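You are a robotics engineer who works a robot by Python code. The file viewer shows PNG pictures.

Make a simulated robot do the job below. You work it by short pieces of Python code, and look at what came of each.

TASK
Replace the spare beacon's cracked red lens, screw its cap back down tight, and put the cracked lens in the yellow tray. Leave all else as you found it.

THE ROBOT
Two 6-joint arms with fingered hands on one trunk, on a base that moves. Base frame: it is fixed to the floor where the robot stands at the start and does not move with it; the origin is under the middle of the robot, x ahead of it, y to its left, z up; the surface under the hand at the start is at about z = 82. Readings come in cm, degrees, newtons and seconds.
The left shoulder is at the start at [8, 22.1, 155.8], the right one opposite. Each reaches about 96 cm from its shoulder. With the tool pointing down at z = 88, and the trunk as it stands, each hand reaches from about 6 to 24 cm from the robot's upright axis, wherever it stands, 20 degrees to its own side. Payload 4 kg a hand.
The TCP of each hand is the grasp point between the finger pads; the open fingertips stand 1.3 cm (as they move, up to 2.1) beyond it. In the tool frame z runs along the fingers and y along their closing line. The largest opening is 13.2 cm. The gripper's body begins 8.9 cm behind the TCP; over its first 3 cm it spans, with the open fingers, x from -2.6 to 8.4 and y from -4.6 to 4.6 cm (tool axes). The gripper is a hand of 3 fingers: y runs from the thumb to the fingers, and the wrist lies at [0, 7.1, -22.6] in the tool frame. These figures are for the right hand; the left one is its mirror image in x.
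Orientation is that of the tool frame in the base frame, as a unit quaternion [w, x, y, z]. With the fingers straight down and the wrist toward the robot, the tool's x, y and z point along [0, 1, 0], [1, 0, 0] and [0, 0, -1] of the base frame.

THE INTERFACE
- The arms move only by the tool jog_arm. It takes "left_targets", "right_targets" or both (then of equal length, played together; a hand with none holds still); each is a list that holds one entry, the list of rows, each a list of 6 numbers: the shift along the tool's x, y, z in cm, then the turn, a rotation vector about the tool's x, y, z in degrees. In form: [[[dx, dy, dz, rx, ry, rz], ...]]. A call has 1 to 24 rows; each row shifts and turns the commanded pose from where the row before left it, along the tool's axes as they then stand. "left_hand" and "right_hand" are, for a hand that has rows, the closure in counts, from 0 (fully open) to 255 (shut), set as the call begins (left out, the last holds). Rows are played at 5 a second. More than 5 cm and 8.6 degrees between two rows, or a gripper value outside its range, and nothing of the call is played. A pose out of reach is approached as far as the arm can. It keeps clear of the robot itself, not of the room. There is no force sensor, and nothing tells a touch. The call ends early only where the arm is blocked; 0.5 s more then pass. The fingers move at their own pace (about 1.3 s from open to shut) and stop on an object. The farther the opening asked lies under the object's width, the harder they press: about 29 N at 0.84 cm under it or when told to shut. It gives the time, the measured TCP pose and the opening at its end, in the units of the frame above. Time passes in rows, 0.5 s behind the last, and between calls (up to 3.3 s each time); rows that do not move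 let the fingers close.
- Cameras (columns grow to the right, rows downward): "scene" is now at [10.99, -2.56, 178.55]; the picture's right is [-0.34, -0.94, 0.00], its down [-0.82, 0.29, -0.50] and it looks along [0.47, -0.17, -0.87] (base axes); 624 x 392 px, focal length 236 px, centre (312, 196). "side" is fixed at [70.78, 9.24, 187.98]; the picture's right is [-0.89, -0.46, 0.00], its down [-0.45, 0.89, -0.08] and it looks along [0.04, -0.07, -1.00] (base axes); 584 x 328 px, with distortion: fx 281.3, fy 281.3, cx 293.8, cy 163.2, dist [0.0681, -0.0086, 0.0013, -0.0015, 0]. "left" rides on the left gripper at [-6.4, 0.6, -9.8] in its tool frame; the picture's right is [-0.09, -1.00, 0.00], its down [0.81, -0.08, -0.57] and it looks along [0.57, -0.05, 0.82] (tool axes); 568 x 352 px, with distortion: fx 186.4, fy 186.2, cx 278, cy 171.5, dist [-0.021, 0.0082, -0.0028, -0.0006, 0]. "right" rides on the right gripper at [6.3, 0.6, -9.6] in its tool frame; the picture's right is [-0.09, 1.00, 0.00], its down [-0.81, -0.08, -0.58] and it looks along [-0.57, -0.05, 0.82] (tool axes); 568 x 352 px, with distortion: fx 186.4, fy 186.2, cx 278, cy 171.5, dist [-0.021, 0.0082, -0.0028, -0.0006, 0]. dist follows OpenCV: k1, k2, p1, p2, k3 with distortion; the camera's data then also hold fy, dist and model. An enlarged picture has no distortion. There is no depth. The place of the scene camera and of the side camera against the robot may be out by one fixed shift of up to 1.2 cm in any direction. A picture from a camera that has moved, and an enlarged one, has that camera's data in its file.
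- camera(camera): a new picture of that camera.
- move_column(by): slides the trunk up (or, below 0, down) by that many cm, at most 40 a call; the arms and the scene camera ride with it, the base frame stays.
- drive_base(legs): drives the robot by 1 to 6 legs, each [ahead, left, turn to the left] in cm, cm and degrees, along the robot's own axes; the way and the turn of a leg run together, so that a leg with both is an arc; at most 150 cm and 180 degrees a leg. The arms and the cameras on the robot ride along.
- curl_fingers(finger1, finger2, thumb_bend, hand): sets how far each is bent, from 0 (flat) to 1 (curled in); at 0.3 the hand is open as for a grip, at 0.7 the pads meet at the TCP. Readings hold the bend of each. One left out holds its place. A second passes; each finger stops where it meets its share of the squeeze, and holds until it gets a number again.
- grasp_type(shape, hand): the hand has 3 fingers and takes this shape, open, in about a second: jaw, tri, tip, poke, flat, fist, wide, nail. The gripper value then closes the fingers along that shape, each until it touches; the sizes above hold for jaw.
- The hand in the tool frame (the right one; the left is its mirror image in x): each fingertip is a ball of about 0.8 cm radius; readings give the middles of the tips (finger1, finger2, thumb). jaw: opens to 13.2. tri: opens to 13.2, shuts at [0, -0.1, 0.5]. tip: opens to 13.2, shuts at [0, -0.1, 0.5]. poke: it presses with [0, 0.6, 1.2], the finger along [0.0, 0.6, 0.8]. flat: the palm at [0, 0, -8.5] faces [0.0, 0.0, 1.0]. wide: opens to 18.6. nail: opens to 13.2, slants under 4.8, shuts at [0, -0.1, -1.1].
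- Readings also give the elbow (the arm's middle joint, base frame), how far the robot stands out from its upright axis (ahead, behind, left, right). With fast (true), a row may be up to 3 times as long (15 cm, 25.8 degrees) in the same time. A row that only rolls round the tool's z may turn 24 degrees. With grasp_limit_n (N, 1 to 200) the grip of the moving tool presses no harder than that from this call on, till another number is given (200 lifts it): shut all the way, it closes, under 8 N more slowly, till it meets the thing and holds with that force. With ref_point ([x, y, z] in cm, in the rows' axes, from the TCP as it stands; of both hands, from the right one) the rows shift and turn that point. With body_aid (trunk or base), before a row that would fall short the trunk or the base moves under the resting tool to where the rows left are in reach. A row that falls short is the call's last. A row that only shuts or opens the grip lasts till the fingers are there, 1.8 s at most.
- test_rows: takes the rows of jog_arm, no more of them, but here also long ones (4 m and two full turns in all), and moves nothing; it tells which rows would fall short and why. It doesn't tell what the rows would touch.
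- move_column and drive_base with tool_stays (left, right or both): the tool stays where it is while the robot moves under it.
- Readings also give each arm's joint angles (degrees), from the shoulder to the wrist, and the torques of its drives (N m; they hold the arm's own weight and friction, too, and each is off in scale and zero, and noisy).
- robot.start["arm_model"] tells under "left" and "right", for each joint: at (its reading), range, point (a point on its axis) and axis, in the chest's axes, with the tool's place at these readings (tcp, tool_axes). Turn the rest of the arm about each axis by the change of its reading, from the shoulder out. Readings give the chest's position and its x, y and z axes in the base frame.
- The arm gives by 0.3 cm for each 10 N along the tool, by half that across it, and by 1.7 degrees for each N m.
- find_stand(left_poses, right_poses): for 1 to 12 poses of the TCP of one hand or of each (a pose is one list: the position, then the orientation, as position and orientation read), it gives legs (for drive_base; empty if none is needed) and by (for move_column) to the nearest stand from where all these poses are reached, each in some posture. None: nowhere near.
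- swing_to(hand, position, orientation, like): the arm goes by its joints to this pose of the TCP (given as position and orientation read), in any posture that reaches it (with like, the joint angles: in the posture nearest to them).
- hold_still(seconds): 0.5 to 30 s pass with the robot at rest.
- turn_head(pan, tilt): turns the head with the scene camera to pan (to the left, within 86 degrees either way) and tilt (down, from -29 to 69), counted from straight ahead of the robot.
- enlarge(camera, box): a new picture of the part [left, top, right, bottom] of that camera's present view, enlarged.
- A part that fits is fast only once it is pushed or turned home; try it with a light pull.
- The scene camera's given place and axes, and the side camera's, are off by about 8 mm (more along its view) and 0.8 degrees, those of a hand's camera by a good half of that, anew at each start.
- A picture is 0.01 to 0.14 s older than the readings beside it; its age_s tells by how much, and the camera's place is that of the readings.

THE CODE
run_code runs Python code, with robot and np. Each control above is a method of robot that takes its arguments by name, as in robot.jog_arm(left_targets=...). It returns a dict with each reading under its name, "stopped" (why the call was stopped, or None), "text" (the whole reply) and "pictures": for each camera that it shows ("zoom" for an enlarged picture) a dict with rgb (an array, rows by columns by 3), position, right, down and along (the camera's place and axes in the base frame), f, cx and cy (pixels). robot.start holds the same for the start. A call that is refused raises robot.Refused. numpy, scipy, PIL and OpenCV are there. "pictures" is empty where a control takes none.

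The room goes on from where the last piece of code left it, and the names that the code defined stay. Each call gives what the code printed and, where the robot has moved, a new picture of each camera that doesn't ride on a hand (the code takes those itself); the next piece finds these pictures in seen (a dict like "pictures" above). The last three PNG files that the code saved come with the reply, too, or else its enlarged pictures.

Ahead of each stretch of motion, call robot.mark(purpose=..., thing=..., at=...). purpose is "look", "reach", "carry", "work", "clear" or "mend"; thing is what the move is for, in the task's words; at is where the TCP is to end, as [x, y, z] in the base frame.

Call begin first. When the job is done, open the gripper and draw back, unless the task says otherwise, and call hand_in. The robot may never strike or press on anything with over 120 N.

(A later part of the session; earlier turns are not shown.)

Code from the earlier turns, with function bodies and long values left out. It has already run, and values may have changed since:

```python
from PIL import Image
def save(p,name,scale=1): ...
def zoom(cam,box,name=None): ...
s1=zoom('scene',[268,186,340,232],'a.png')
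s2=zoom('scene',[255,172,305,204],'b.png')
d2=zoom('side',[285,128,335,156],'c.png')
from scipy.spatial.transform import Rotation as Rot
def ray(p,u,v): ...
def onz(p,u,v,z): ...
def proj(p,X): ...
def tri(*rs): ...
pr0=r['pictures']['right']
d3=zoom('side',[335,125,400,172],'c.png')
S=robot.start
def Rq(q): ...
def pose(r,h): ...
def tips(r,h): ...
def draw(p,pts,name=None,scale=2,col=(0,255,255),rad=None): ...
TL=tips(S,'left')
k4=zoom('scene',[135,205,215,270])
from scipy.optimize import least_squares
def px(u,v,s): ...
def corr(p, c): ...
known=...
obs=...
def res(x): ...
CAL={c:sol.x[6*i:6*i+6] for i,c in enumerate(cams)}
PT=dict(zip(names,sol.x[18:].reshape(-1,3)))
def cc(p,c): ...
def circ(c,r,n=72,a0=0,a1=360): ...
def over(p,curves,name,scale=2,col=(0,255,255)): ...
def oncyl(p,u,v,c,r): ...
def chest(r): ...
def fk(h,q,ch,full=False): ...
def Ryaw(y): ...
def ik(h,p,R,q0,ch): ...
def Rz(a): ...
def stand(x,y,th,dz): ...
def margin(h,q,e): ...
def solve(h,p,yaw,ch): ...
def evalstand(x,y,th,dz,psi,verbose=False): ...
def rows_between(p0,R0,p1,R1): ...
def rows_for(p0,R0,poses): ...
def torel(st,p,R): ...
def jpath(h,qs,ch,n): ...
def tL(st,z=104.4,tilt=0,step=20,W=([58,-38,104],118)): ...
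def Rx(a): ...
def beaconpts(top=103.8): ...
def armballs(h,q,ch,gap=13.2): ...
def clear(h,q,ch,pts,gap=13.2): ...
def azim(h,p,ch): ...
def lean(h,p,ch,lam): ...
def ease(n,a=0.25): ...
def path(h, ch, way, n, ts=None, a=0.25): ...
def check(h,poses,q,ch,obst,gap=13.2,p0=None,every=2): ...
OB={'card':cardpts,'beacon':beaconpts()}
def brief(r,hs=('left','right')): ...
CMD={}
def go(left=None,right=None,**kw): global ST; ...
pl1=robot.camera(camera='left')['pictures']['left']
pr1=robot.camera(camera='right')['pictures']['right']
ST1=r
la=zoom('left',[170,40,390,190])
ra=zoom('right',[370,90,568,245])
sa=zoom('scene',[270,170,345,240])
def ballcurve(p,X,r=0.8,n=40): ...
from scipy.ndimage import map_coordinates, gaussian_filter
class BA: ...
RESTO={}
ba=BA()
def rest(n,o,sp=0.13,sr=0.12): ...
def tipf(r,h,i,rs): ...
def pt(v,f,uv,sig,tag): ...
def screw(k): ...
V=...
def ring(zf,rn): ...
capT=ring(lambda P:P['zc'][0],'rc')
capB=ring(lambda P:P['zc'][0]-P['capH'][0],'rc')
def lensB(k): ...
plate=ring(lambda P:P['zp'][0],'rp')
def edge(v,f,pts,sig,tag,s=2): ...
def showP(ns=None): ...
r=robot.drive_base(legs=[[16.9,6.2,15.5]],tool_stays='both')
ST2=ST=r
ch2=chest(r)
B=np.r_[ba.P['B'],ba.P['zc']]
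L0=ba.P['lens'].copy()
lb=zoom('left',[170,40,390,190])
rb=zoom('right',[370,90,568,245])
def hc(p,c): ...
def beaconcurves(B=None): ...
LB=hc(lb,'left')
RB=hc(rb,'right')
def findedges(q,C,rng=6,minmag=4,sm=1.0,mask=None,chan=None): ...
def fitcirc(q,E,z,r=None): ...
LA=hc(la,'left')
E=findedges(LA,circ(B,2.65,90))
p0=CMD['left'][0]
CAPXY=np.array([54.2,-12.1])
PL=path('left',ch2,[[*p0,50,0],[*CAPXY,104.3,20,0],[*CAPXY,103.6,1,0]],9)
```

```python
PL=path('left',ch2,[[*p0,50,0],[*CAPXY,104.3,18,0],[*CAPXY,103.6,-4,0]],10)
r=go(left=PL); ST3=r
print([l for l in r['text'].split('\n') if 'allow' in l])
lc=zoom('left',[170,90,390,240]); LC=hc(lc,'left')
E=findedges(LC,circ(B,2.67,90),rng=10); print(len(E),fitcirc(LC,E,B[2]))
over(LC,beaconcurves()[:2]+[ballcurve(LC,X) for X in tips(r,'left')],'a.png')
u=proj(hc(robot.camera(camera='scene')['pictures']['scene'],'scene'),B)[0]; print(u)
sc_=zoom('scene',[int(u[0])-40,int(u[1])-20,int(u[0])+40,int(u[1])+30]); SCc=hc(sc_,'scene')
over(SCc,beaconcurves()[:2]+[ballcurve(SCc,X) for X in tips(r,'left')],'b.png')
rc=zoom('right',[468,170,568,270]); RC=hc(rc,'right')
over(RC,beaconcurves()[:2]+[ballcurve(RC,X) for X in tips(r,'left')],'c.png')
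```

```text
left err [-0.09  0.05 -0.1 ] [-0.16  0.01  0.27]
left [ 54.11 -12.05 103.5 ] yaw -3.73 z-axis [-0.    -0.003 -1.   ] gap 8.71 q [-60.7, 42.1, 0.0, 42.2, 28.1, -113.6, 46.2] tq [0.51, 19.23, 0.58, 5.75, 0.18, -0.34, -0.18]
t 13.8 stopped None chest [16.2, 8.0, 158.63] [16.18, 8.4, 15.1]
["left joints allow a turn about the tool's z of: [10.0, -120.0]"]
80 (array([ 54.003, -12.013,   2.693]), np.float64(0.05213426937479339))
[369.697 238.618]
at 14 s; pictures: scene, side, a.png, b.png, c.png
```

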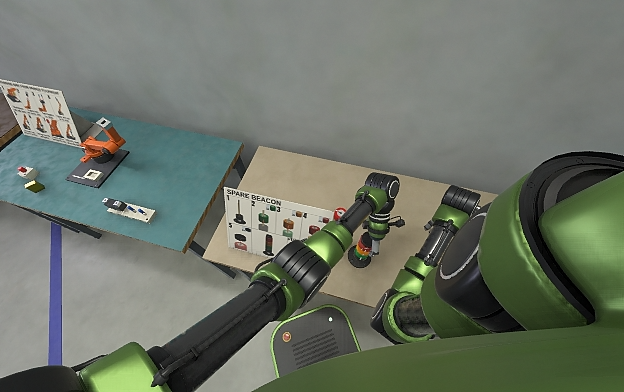

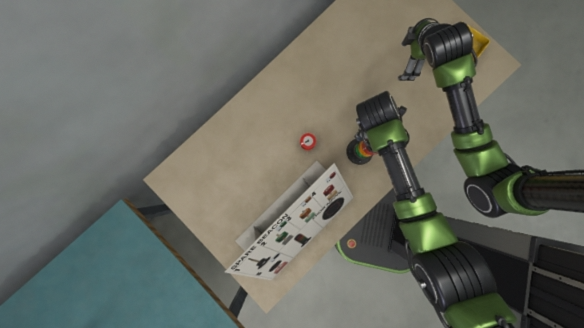

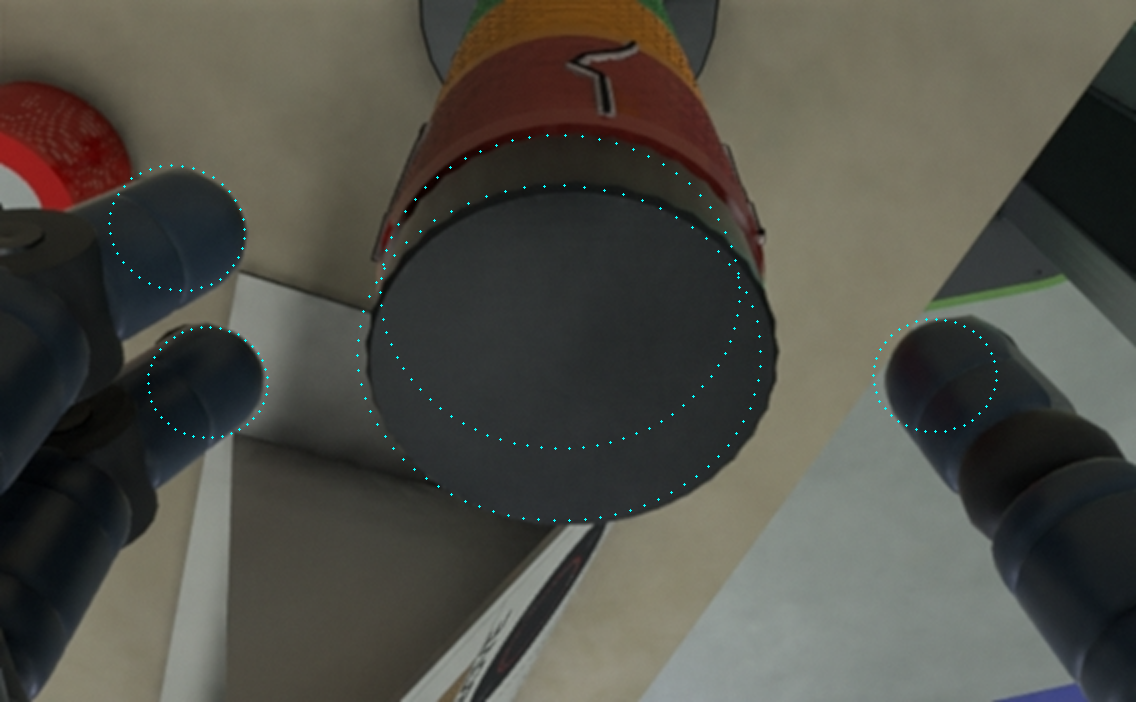

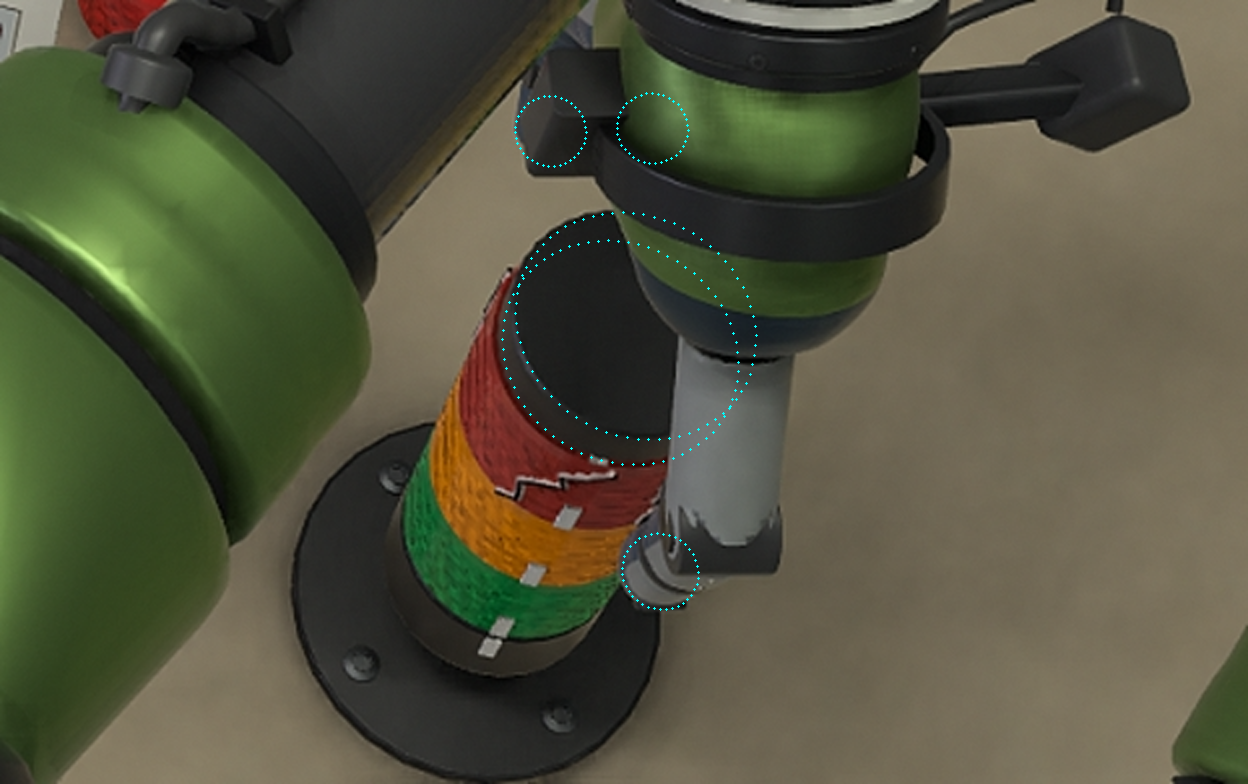

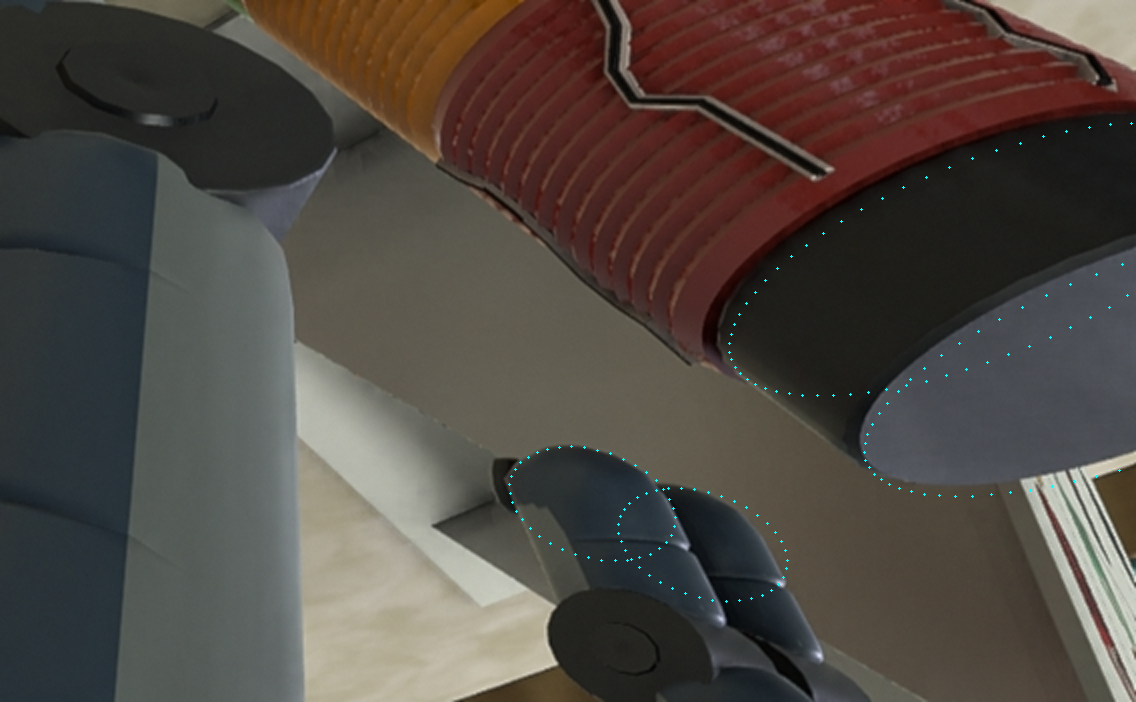

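```python
robot.mark(purpose='work',thing="the beacon's cap",at=[54.2,-12.1,103.6])
def turn(y0,y1,z0,z1,n,xy=None,a=0.3):
    xy=CAPXY if xy is None else xy
    return [(np.r_[xy,z0+(z1-z0)*s],Ryaw(y0+(y1-y0)*s)) for s in ease(n,a)]
r=go(left=[CMD['left']],left_hand=255); print(r['left_fingertips'],r['left_bend']); STg=r
lg0=zoom('left',[200,90,360,240])
r=go(left=turn(-4,20,103.6,103.6,4)); print(r['left_fingertips'])
lg1=zoom('left',[200,90,360,240])
Image.fromarray(np.vstack([lg0['rgb'],lg1['rgb']]).astype(np.uint8)).resize((1136,1408)).save('a.png')
sc2=zoom('scene',[329,218,409,268]); save(sc2,'b.png',2)
rc2=zoom('right',[370,90,568,245]); over(hc(rc2,'right'),beaconcurves(),'c.png')
```

```text
left err [-0.2   0.01 -0.16] [-0.17 -0.16  0.27]
left [ 54.   -12.09 103.44] yaw -3.73 z-axis [ 0.003 -0.003 -1.   ] gap 4.62 q [-60.8, 42.0, 0.0, 42.5, 27.9, -113.5, 46.3] tq [1.02, 20.35, 0.7, 7.51, 0.14, -0.17, -0.08]
t 16.1 stopped None chest [16.15, 8.01, 158.63] [16.17, 8.4, 15.1]
[[-1.23, 2.98, 0.54], [1.25, 3.09, 0.55], [0.0, -3.12, 0.28]] [0.57, 0.56, 0.56]
left err [-0.16 -0.04 -0.16] [ 0.12 -0.23  0.27]
left [ 54.04 -12.14 103.44] yaw 20.27 z-axis [ 0.004  0.002 -1.   ] gap 4.55 q [-59.3, 36.3, 0.0, 52.6, 36.6, -105.2, 69.0] tq [0.65, 19.71, 0.76, 7.7, 0.47, 0.62, -0.44]
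t 17.5 stopped None chest [16.05, 8.24, 158.61] [16.18, 8.4, 15.1]
[[-1.23, 2.98, 0.54], [1.27, 3.01, 0.53], [0.0, -3.12, 0.28]]
at 17 s; pictures: scene, side, a.png, b.png, c.png
```

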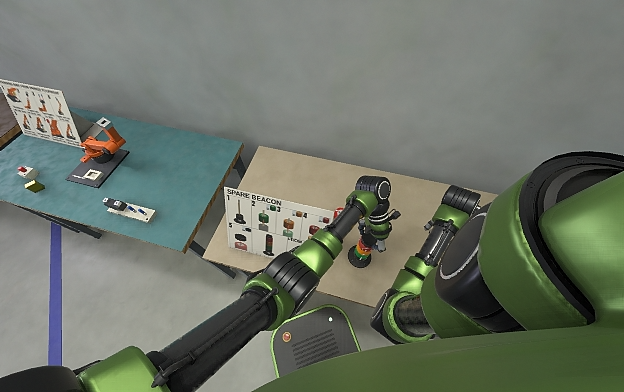

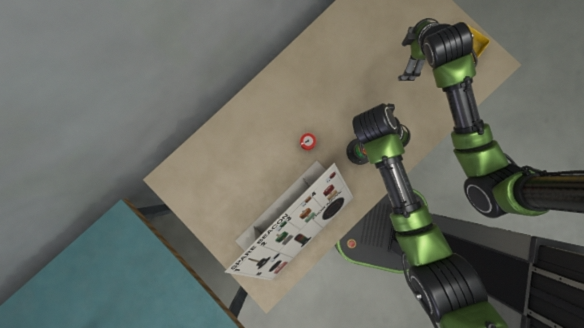

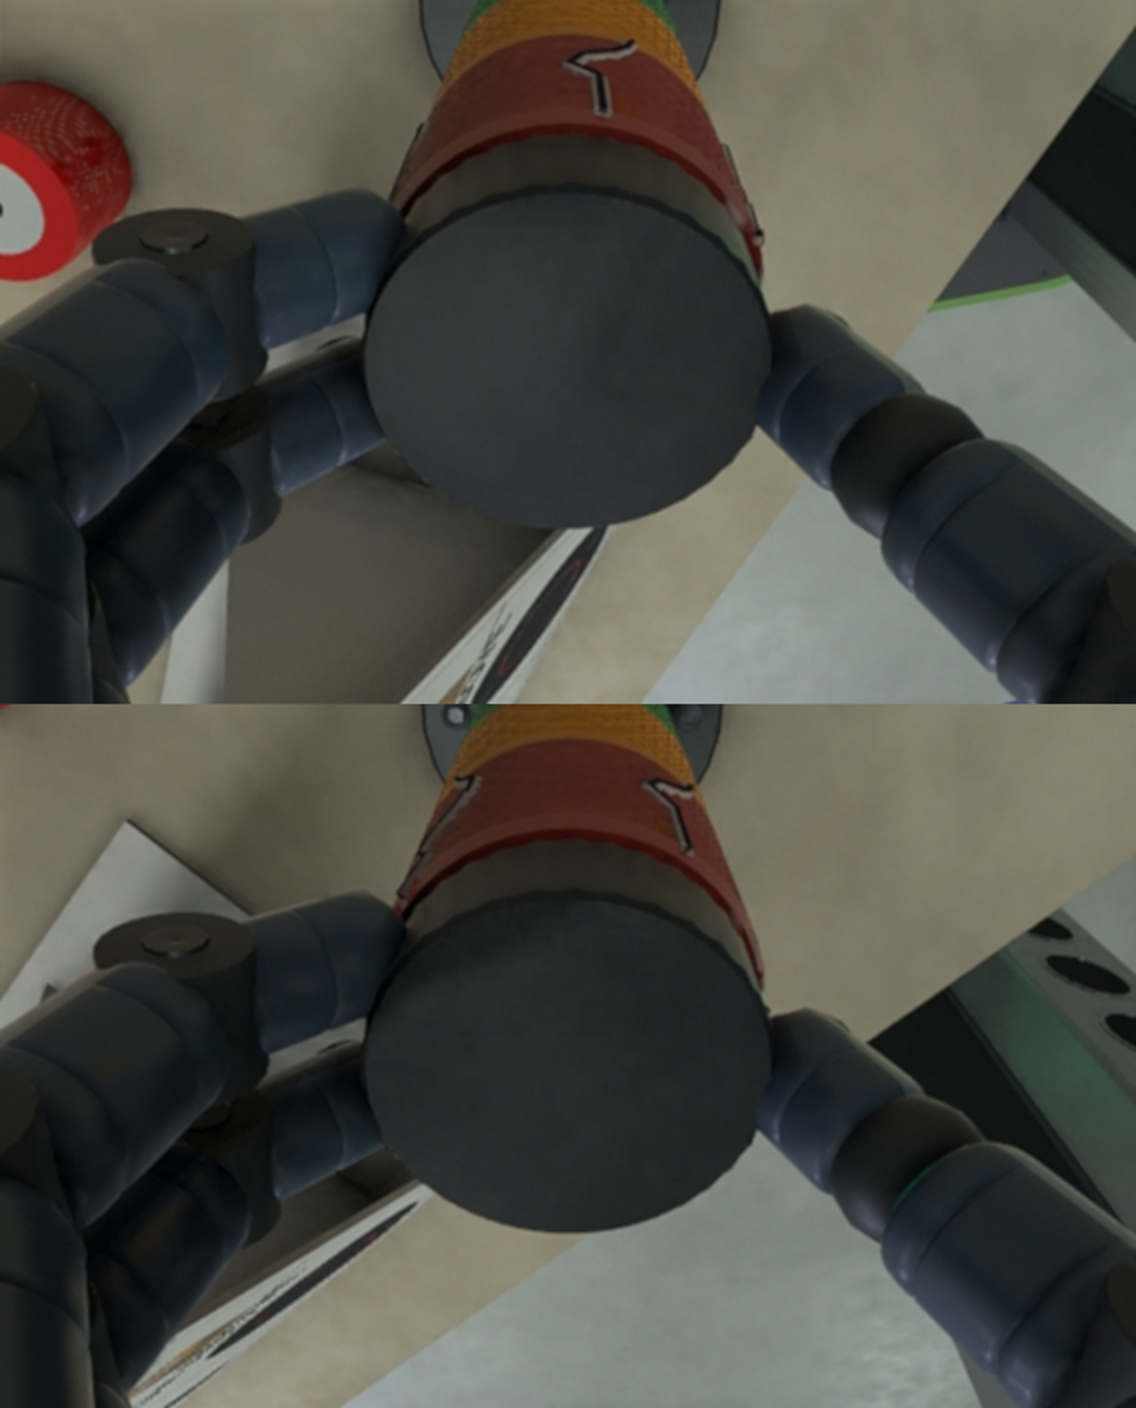

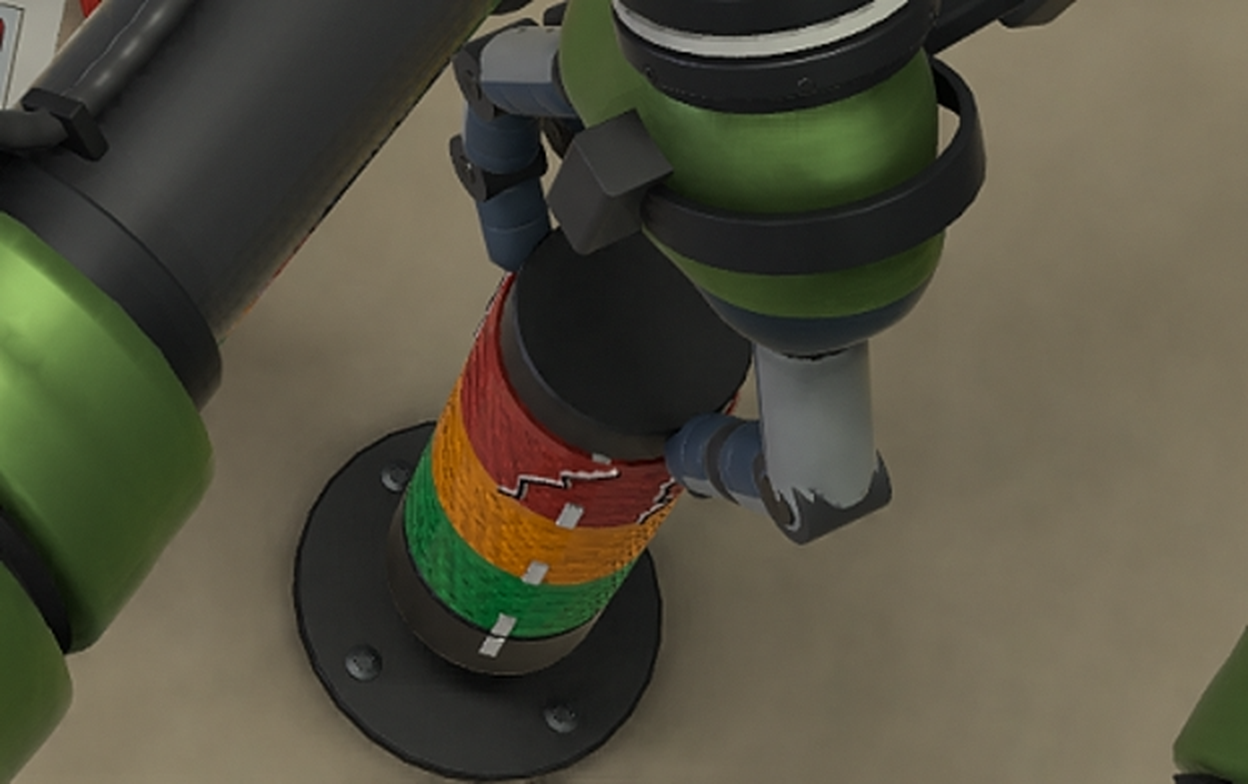

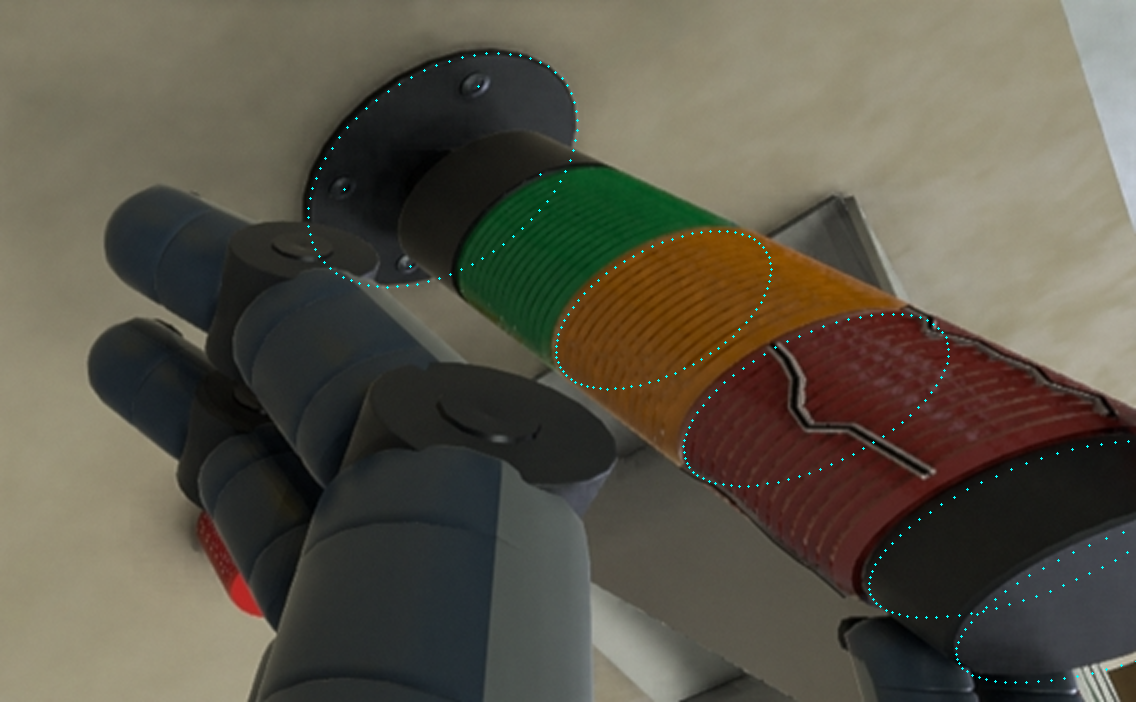

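```python
rz0=zoom('right',[468,170,568,270])
r=go(left=turn(20,119,103.6,103.7,8)); print(r['left_fingertips'])
lg2=zoom('left',[200,90,360,240]); rz1=zoom('right',[468,170,568,270])
Image.fromarray(np.vstack([rc['rgb'],rz1['rgb']]).astype(np.uint8)).resize((1136,1408)).save('a.png')
save(lg2,'b.png',2)
def caprise(p):
    q=hc(p,'right'); out=[]
    best=[]
    for dz in np.arange(-0.2,1.6,0.02):
        C=circ([B[0],B[1],B[2]+dz],2.62,30,225,330); U=proj(q,C); im=gaussian_filter(np.asarray(p['rgb'],float)[...,2],1)
        U2=proj(q,C+[0,0,0.06]); U1=proj(q,C-[0,0,0.06]); ok=(U2[:,0]<560)
        best.append(((map_coordinates(im,U2[ok].T[::-1],order=1)-map_coordinates(im,U1[ok].T[::-1],order=1)).mean(),dz))
    return np.round(max(best),2)
print(caprise(rc),caprise(rz0),caprise(rz1))
```

```text
left err [ 0.07  0.07 -0.14] [-0.08 -0.14 -0.04]
left [ 54.27 -12.03 103.56] yaw 118.96 z-axis [ 0.002 -0.001 -1.   ] gap 4.54 q [-64.0, 18.3, 0.0, 81.4, 9.0, -60.4, 166.2] tq [-0.87, 16.06, -0.01, 8.93, 0.52, 1.09, 0.22]
t 19.7 stopped None chest [16.29, 8.25, 158.63] [16.18, 8.41, 15.1]
[[-1.23, 2.98, 0.54], [1.27, 3.01, 0.53], [0.0, -3.12, 0.28]]
[50.3  -0.12] [35.6 -0.1] [15.58  1.58]
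at 20 s; pictures: scene, side, a.png, b.png
```

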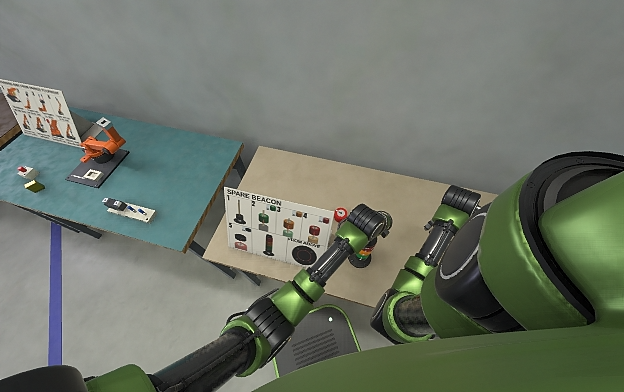

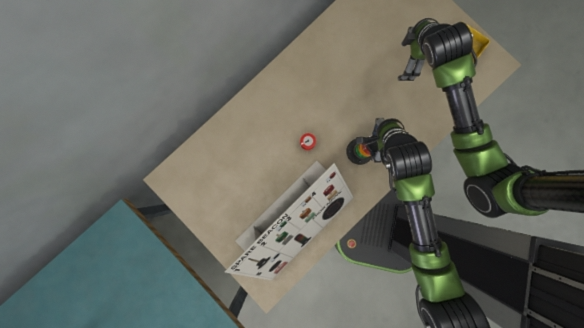

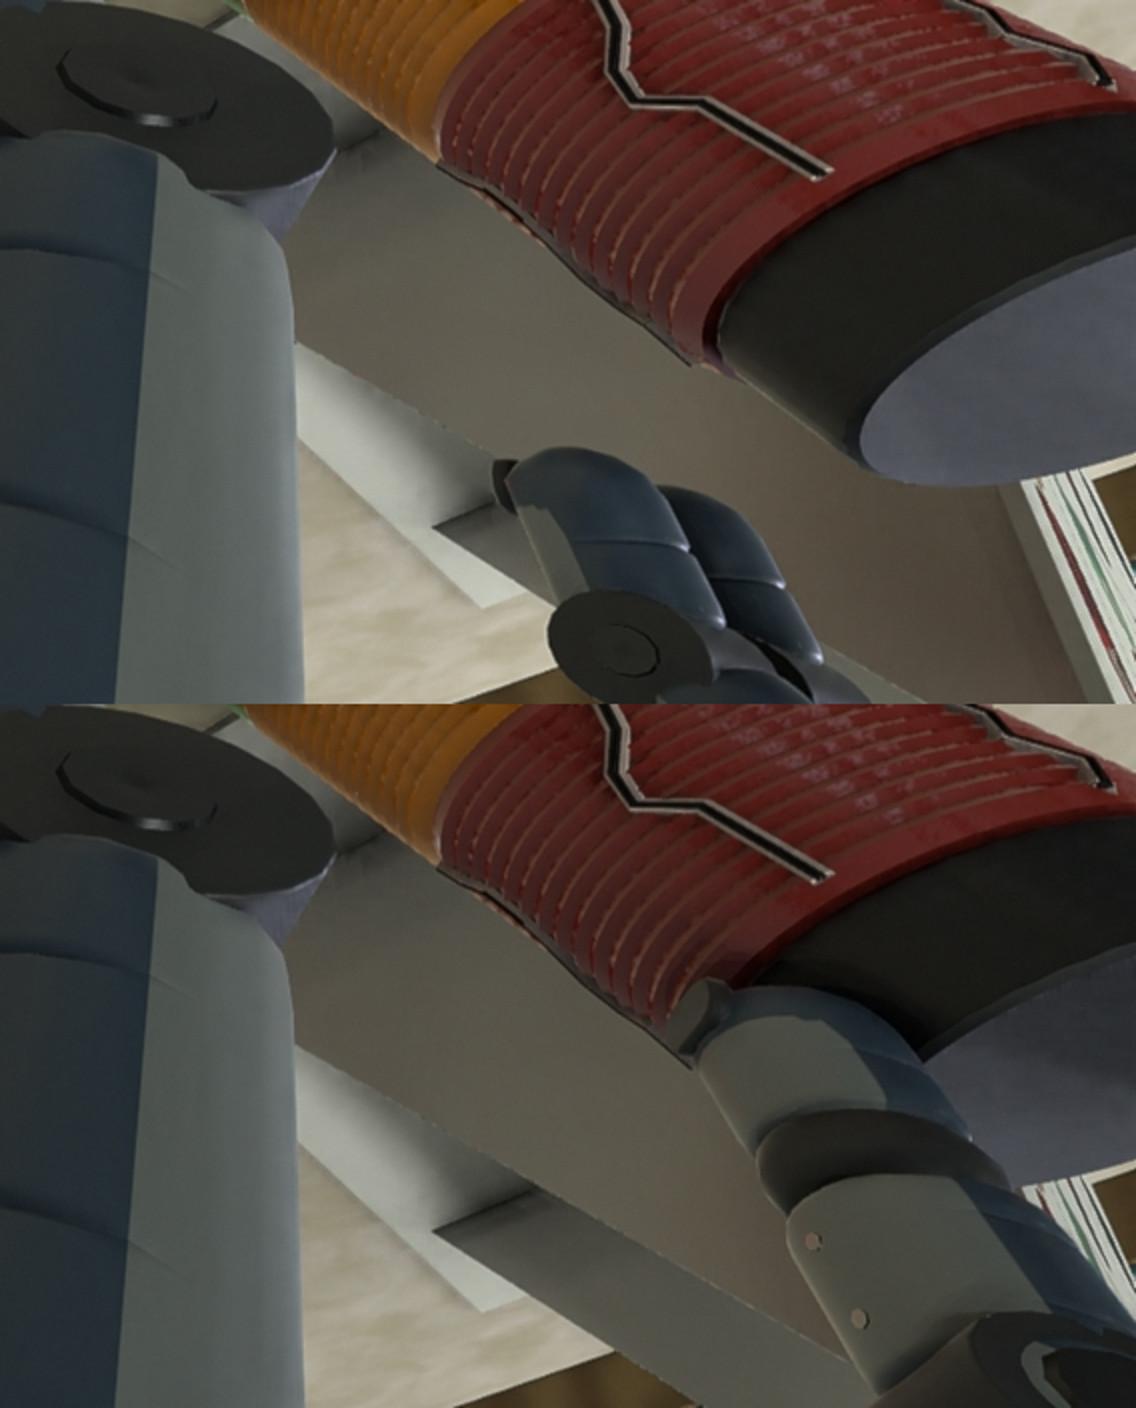

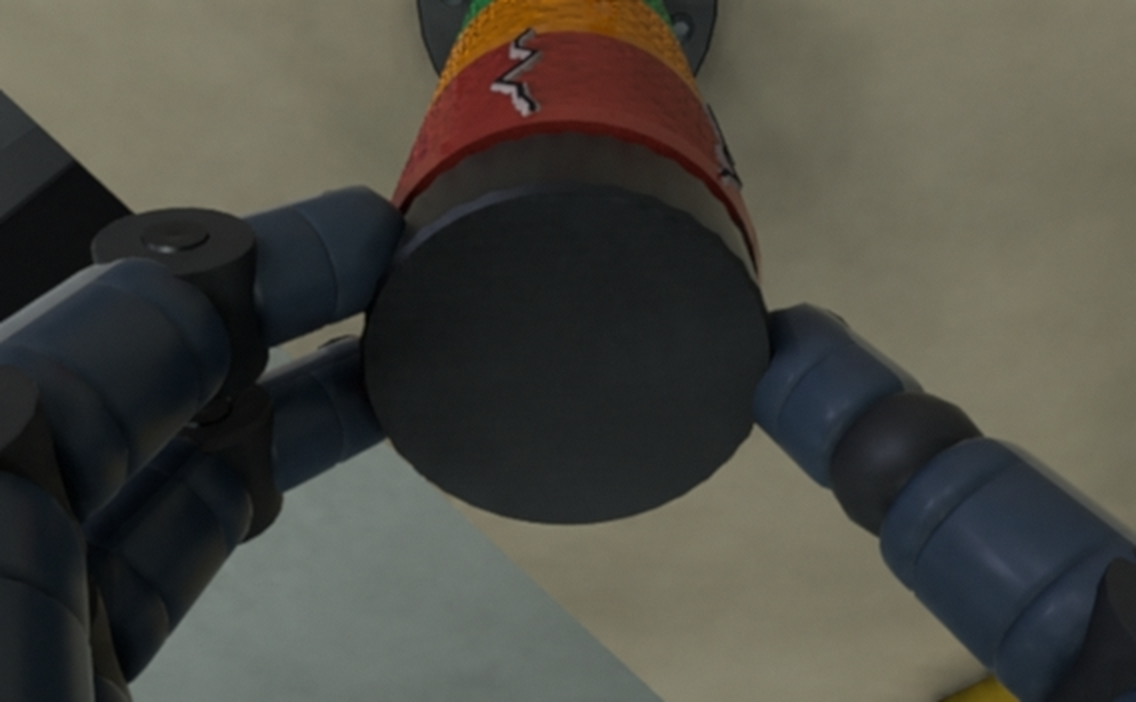

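```python
def rewind(y0,y1,z):
    z0=CMD['left'][0][2]
    return go(left=[CMD['left']]+turn(y0,y1,z0,z,7,a=0.25),left_hand=112)
def stroke(y0,y1,z0,z1,n=8):
    return go(left=[CMD['left']]+turn(y0,y1,z0,z1,n,a=0.25),left_hand=255)
r=rewind(119,-4,103.6)
rz2=zoom('right',[468,170,568,270]); print(caprise(rz2))
r=stroke(-4,119,103.6,103.9); print(r['left_fingertips'])
lg3=zoom('left',[200,90,360,240]); rz3=zoom('right',[468,170,568,270])
Image.fromarray(np.vstack([rz1['rgb'],rz3['rgb']]).astype(np.uint8)).resize((1136,1408)).save('a.png')
save(lg3,'b.png',2)
```

```text
left err [ 0.04 -0.01 -0.04] [-0.25 -0.07 -0.21]
left [ 54.24 -12.11 103.56] yaw -4.21 z-axis [ 0.001 -0.004 -1.   ] gap 7.43 q [-60.8, 42.0, 0.0, 42.6, 27.8, -113.8, 46.0] tq [0.64, 19.68, 0.58, 5.61, 0.18, -0.15, -0.18]
t 22.8 stopped None chest [16.25, 8.21, 158.63] [16.18, 8.4, 15.1]
[39.48 -0.12]
left err [ 0.02 -0.06 -0.36] [-0.14  0.08 -0.04]
left [ 54.22 -12.16 103.54] yaw 118.96 z-axis [-0.001 -0.002 -1.   ] gap 4.52 q [-63.9, 18.2, 0.0, 81.6, 9.2, -60.6, 166.1] tq [-0.25, 16.16, 0.98, 9.59, 0.16, 0.55, 0.03]
t 26.4 stopped None chest [16.2, 8.06, 158.53] [16.19, 8.4, 15.1]
[[-1.18, 2.89, 0.52], [1.23, 2.95, 0.6], [0.03, -3.12, 0.29]]
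at 26 s; pictures: scene, side, a.png, b.png
```

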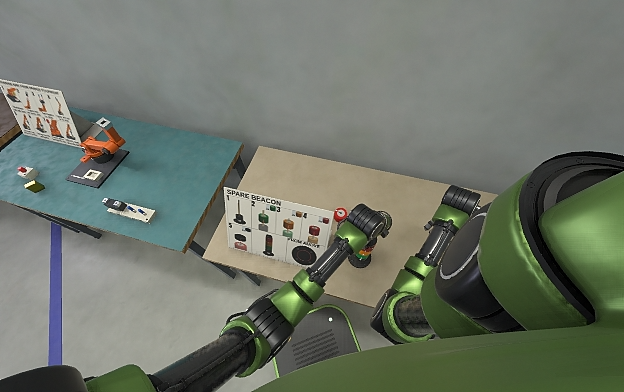

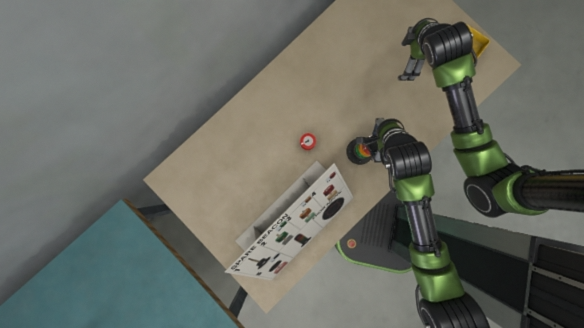

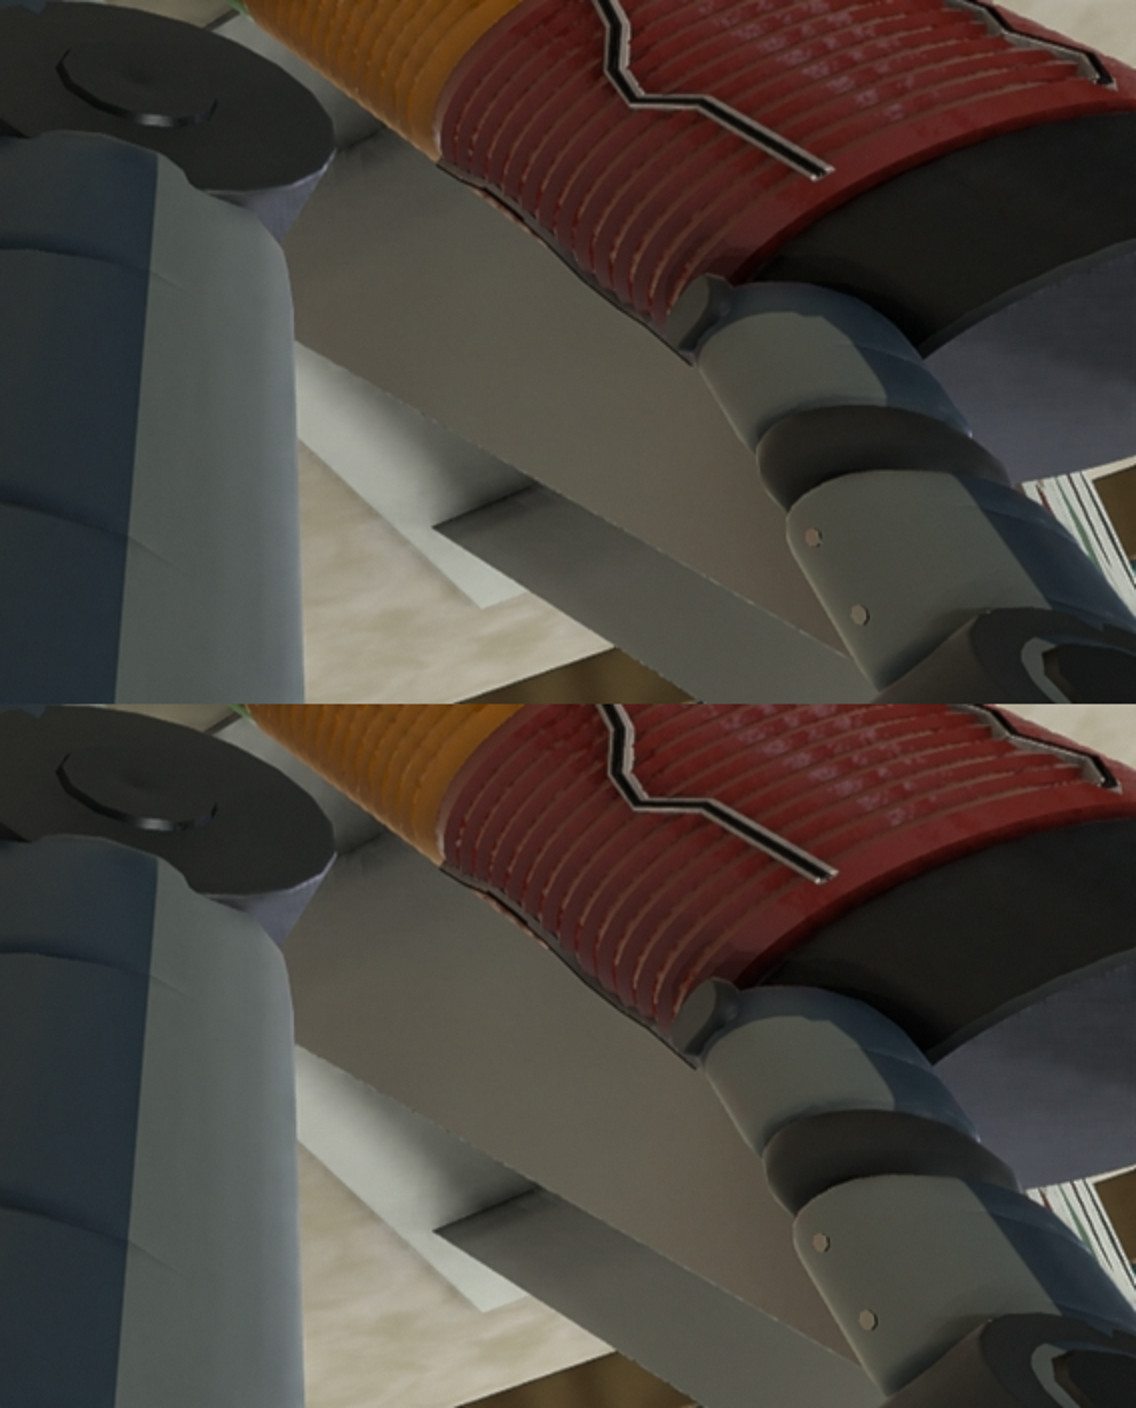

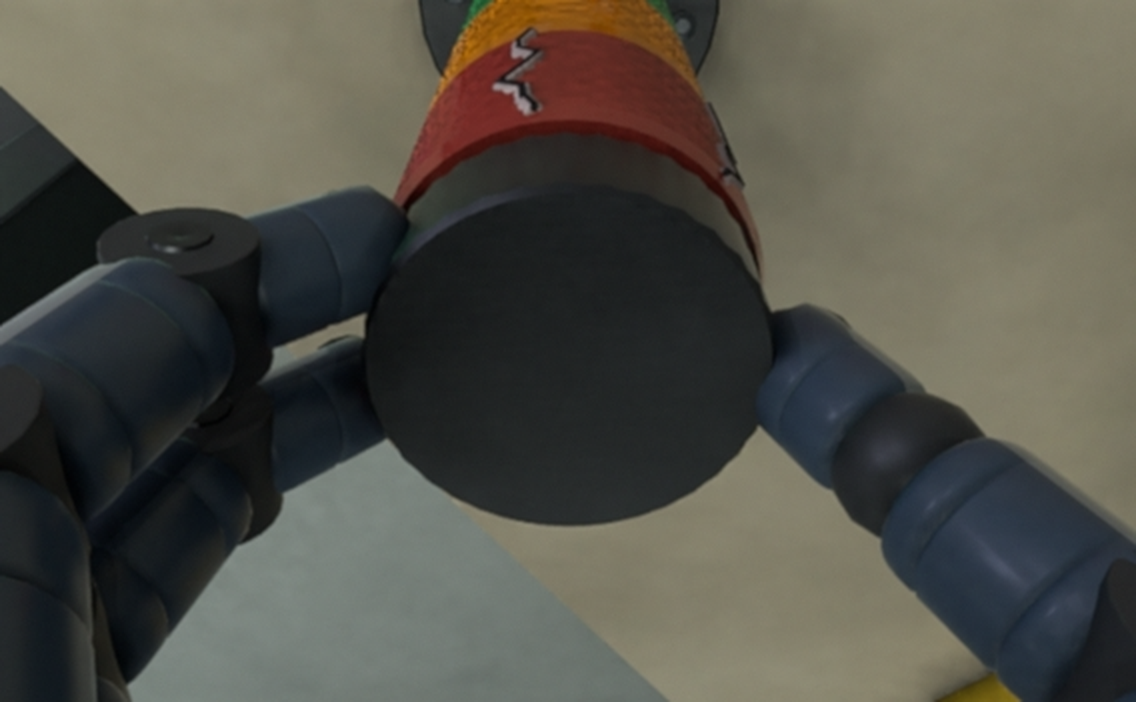

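```python
r=rewind(119,-4,103.6)
r=stroke(-4,119,103.6,103.95); print(r['left_fingertips'])
lg4=zoom('left',[200,90,360,240]); rz4=zoom('right',[468,170,568,270])
Image.fromarray(np.vstack([rz3['rgb'],rz4['rgb']]).astype(np.uint8)).resize((1136,1408)).save('a.png')
save(lg4,'b.png',2)
```

```text
left err [ 0.    0.04 -0.08] [-0.49 -0.15 -0.13]
left [ 54.2  -12.06 103.52] yaw -4.13 z-axis [ 0.003 -0.009 -1.   ] gap 7.31 q [-60.7, 41.9, 0.0, 42.7, 27.8, -113.7, 45.9] tq [0.38, 19.07, 0.4, 5.78, 0.2, -0.19, -0.2]
t 29.4 stopped None chest [16.16, 8.16, 158.47] [16.18, 8.4, 15.1]
left err [ 0.04  0.03 -0.42] [-0.06  0.22 -0.04]
left [ 54.24 -12.07 103.53] yaw 118.96 z-axis [-0.004 -0.001 -1.   ] gap 4.54 q [-63.9, 18.2, 0.0, 81.5, 9.2, -60.6, 166.1] tq [-0.57, 16.42, 0.66, 9.65, 0.46, 0.87, 0.2]
t 33.0 stopped None chest [16.34, 8.06, 158.58] [16.18, 8.41, 15.1]
[[-1.15, 2.88, 0.48], [1.24, 3.03, 0.51], [-0.07, -3.1, 0.31]]
at 33 s; pictures: scene, side, a.png, b.png
```

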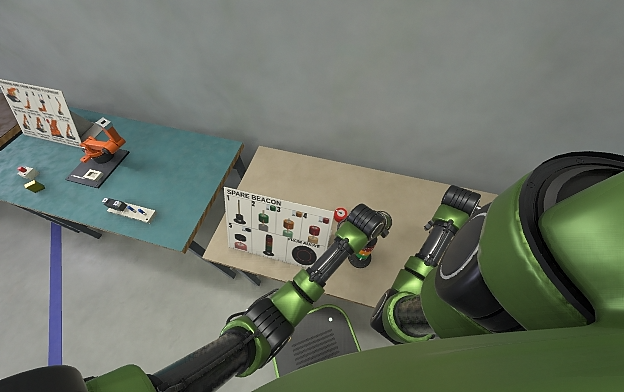

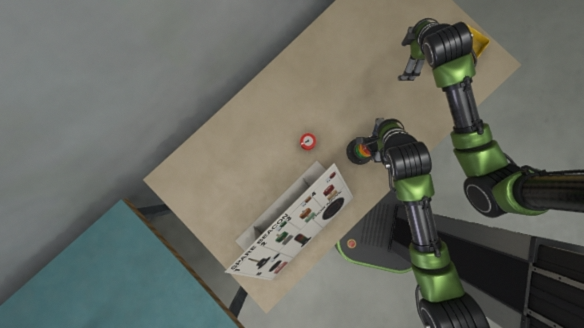

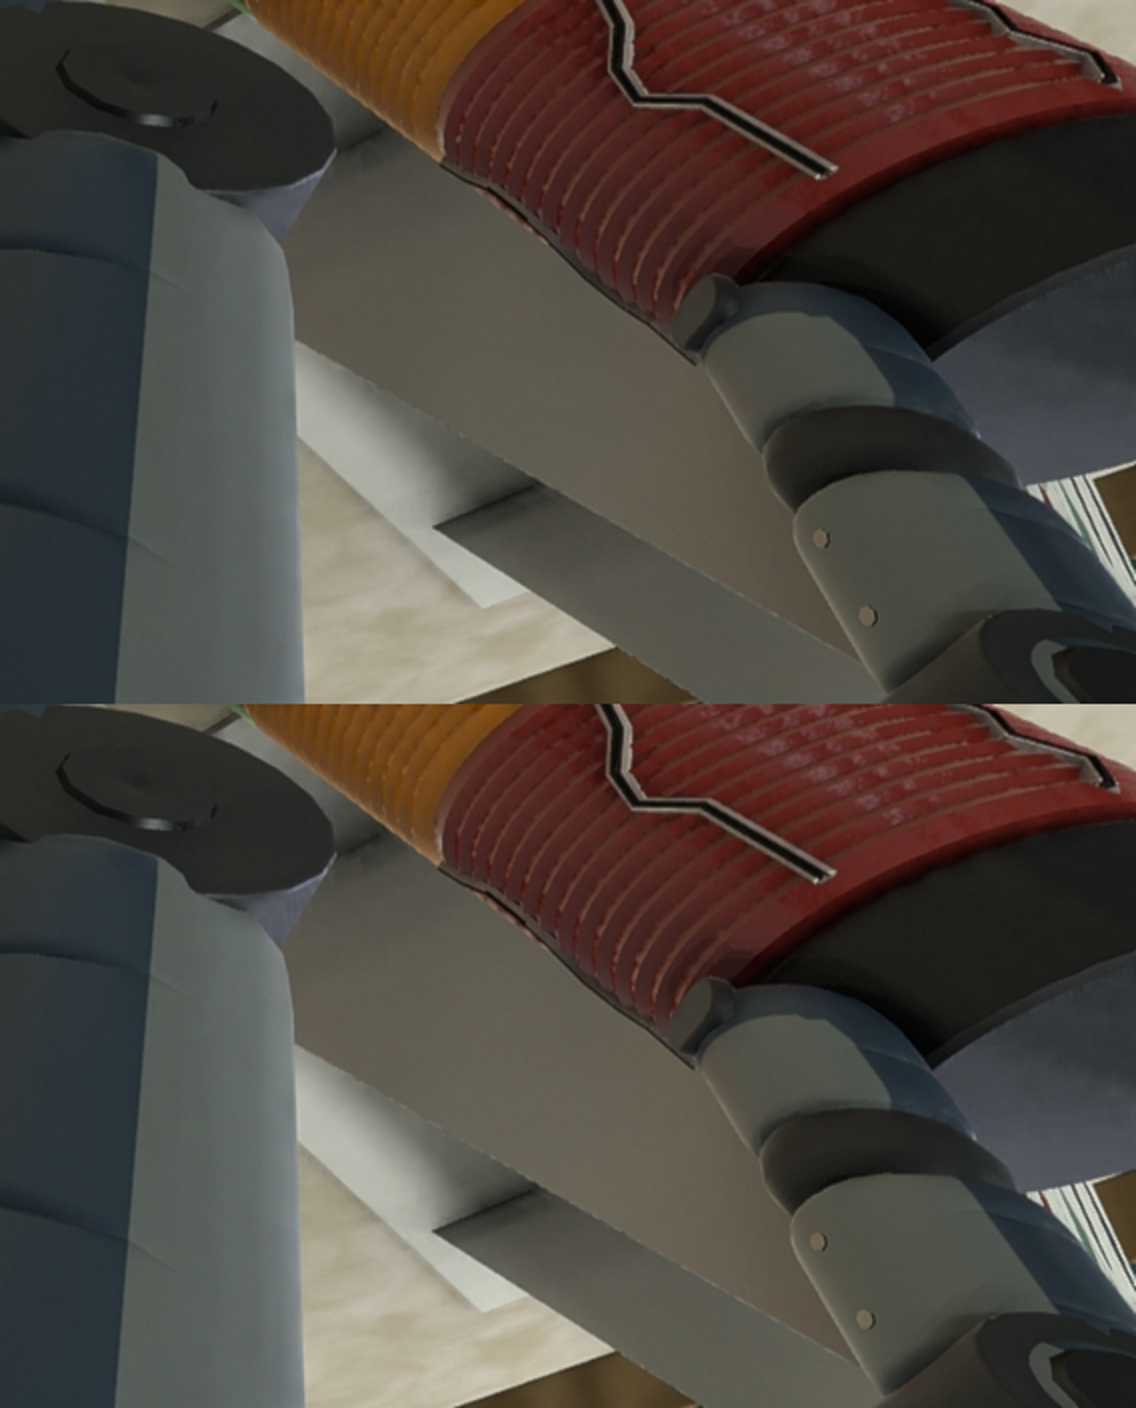

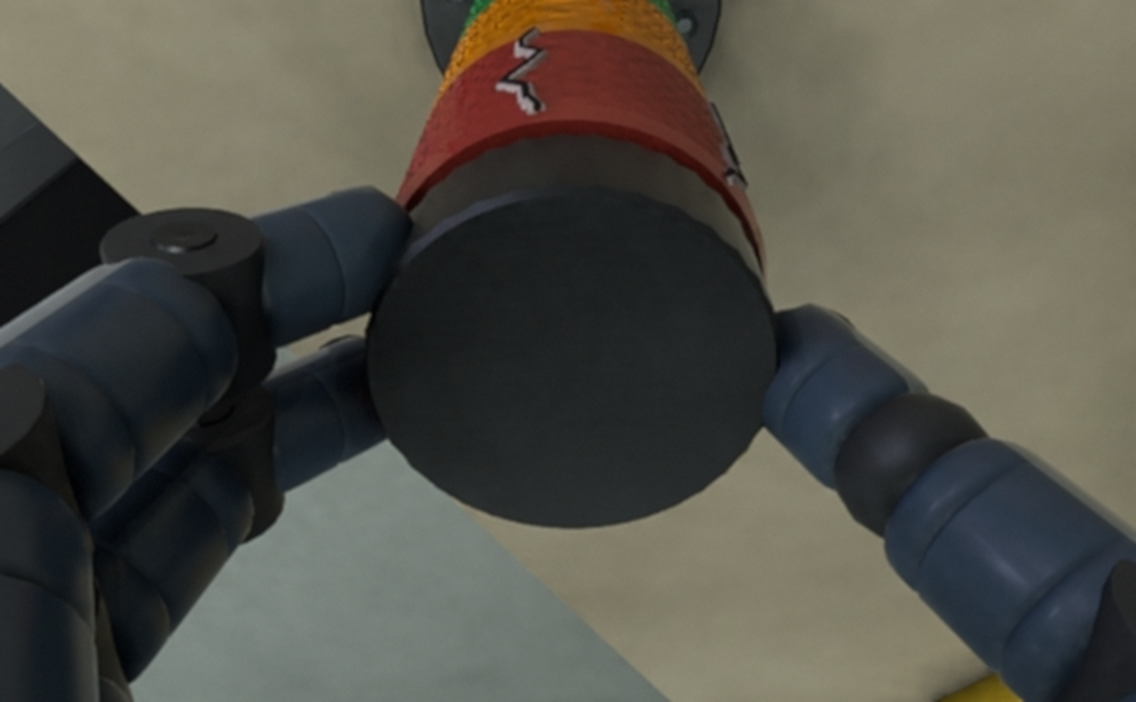

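```python
r=rewind(119,-4,103.6)
rz5=zoom('right',[468,170,568,270]); print(caprise(rz5)); lo5=zoom('left',[200,90,360,240])
r=stroke(-4,119,103.6,103.95); print(r['left_fingertips'])
lg6=zoom('left',[200,90,360,240]); rz6=zoom('right',[468,170,568,270])
Image.fromarray(np.vstack([rz5['rgb'],rz6['rgb']]).astype(np.uint8)).resize((1136,1408)).save('a.png')
save(lg6,'b.png',2)
```

```text
left err [ 0.02  0.   -0.17] [-0.08 -0.08 -0.13]
left [ 54.22 -12.1  103.43] yaw -4.13 z-axis [ 0.001 -0.002 -1.   ] gap 7.44 q [-60.8, 42.1, 0.0, 42.1, 27.6, -113.5, 45.8] tq [-0.01, 19.61, 0.65, 6.16, 0.18, -0.14, -0.22]
t 36.1 stopped None chest [16.27, 8.06, 158.63] [16.18, 8.4, 15.1]
[36.35 -0.12]
left err [ 0.09  0.11 -0.37] [ 0.08  0.14 -0.15]
left [ 54.29 -11.99 103.58] yaw 118.85 z-axis [-0.002  0.001 -1.   ] gap 4.43 q [-63.9, 18.3, 0.0, 81.4, 9.2, -60.6, 165.9] tq [-0.4, 16.95, 0.65, 10.11, 0.47, 1.07, 0.15]
t 39.7 stopped None chest [16.3, 8.11, 158.51] [16.18, 8.41, 15.1]
[[-1.21, 2.91, 0.49], [1.21, 2.96, 0.53], [-0.06, -3.11, 0.33]]
at 40 s; pictures: scene, side, a.png, b.png
```

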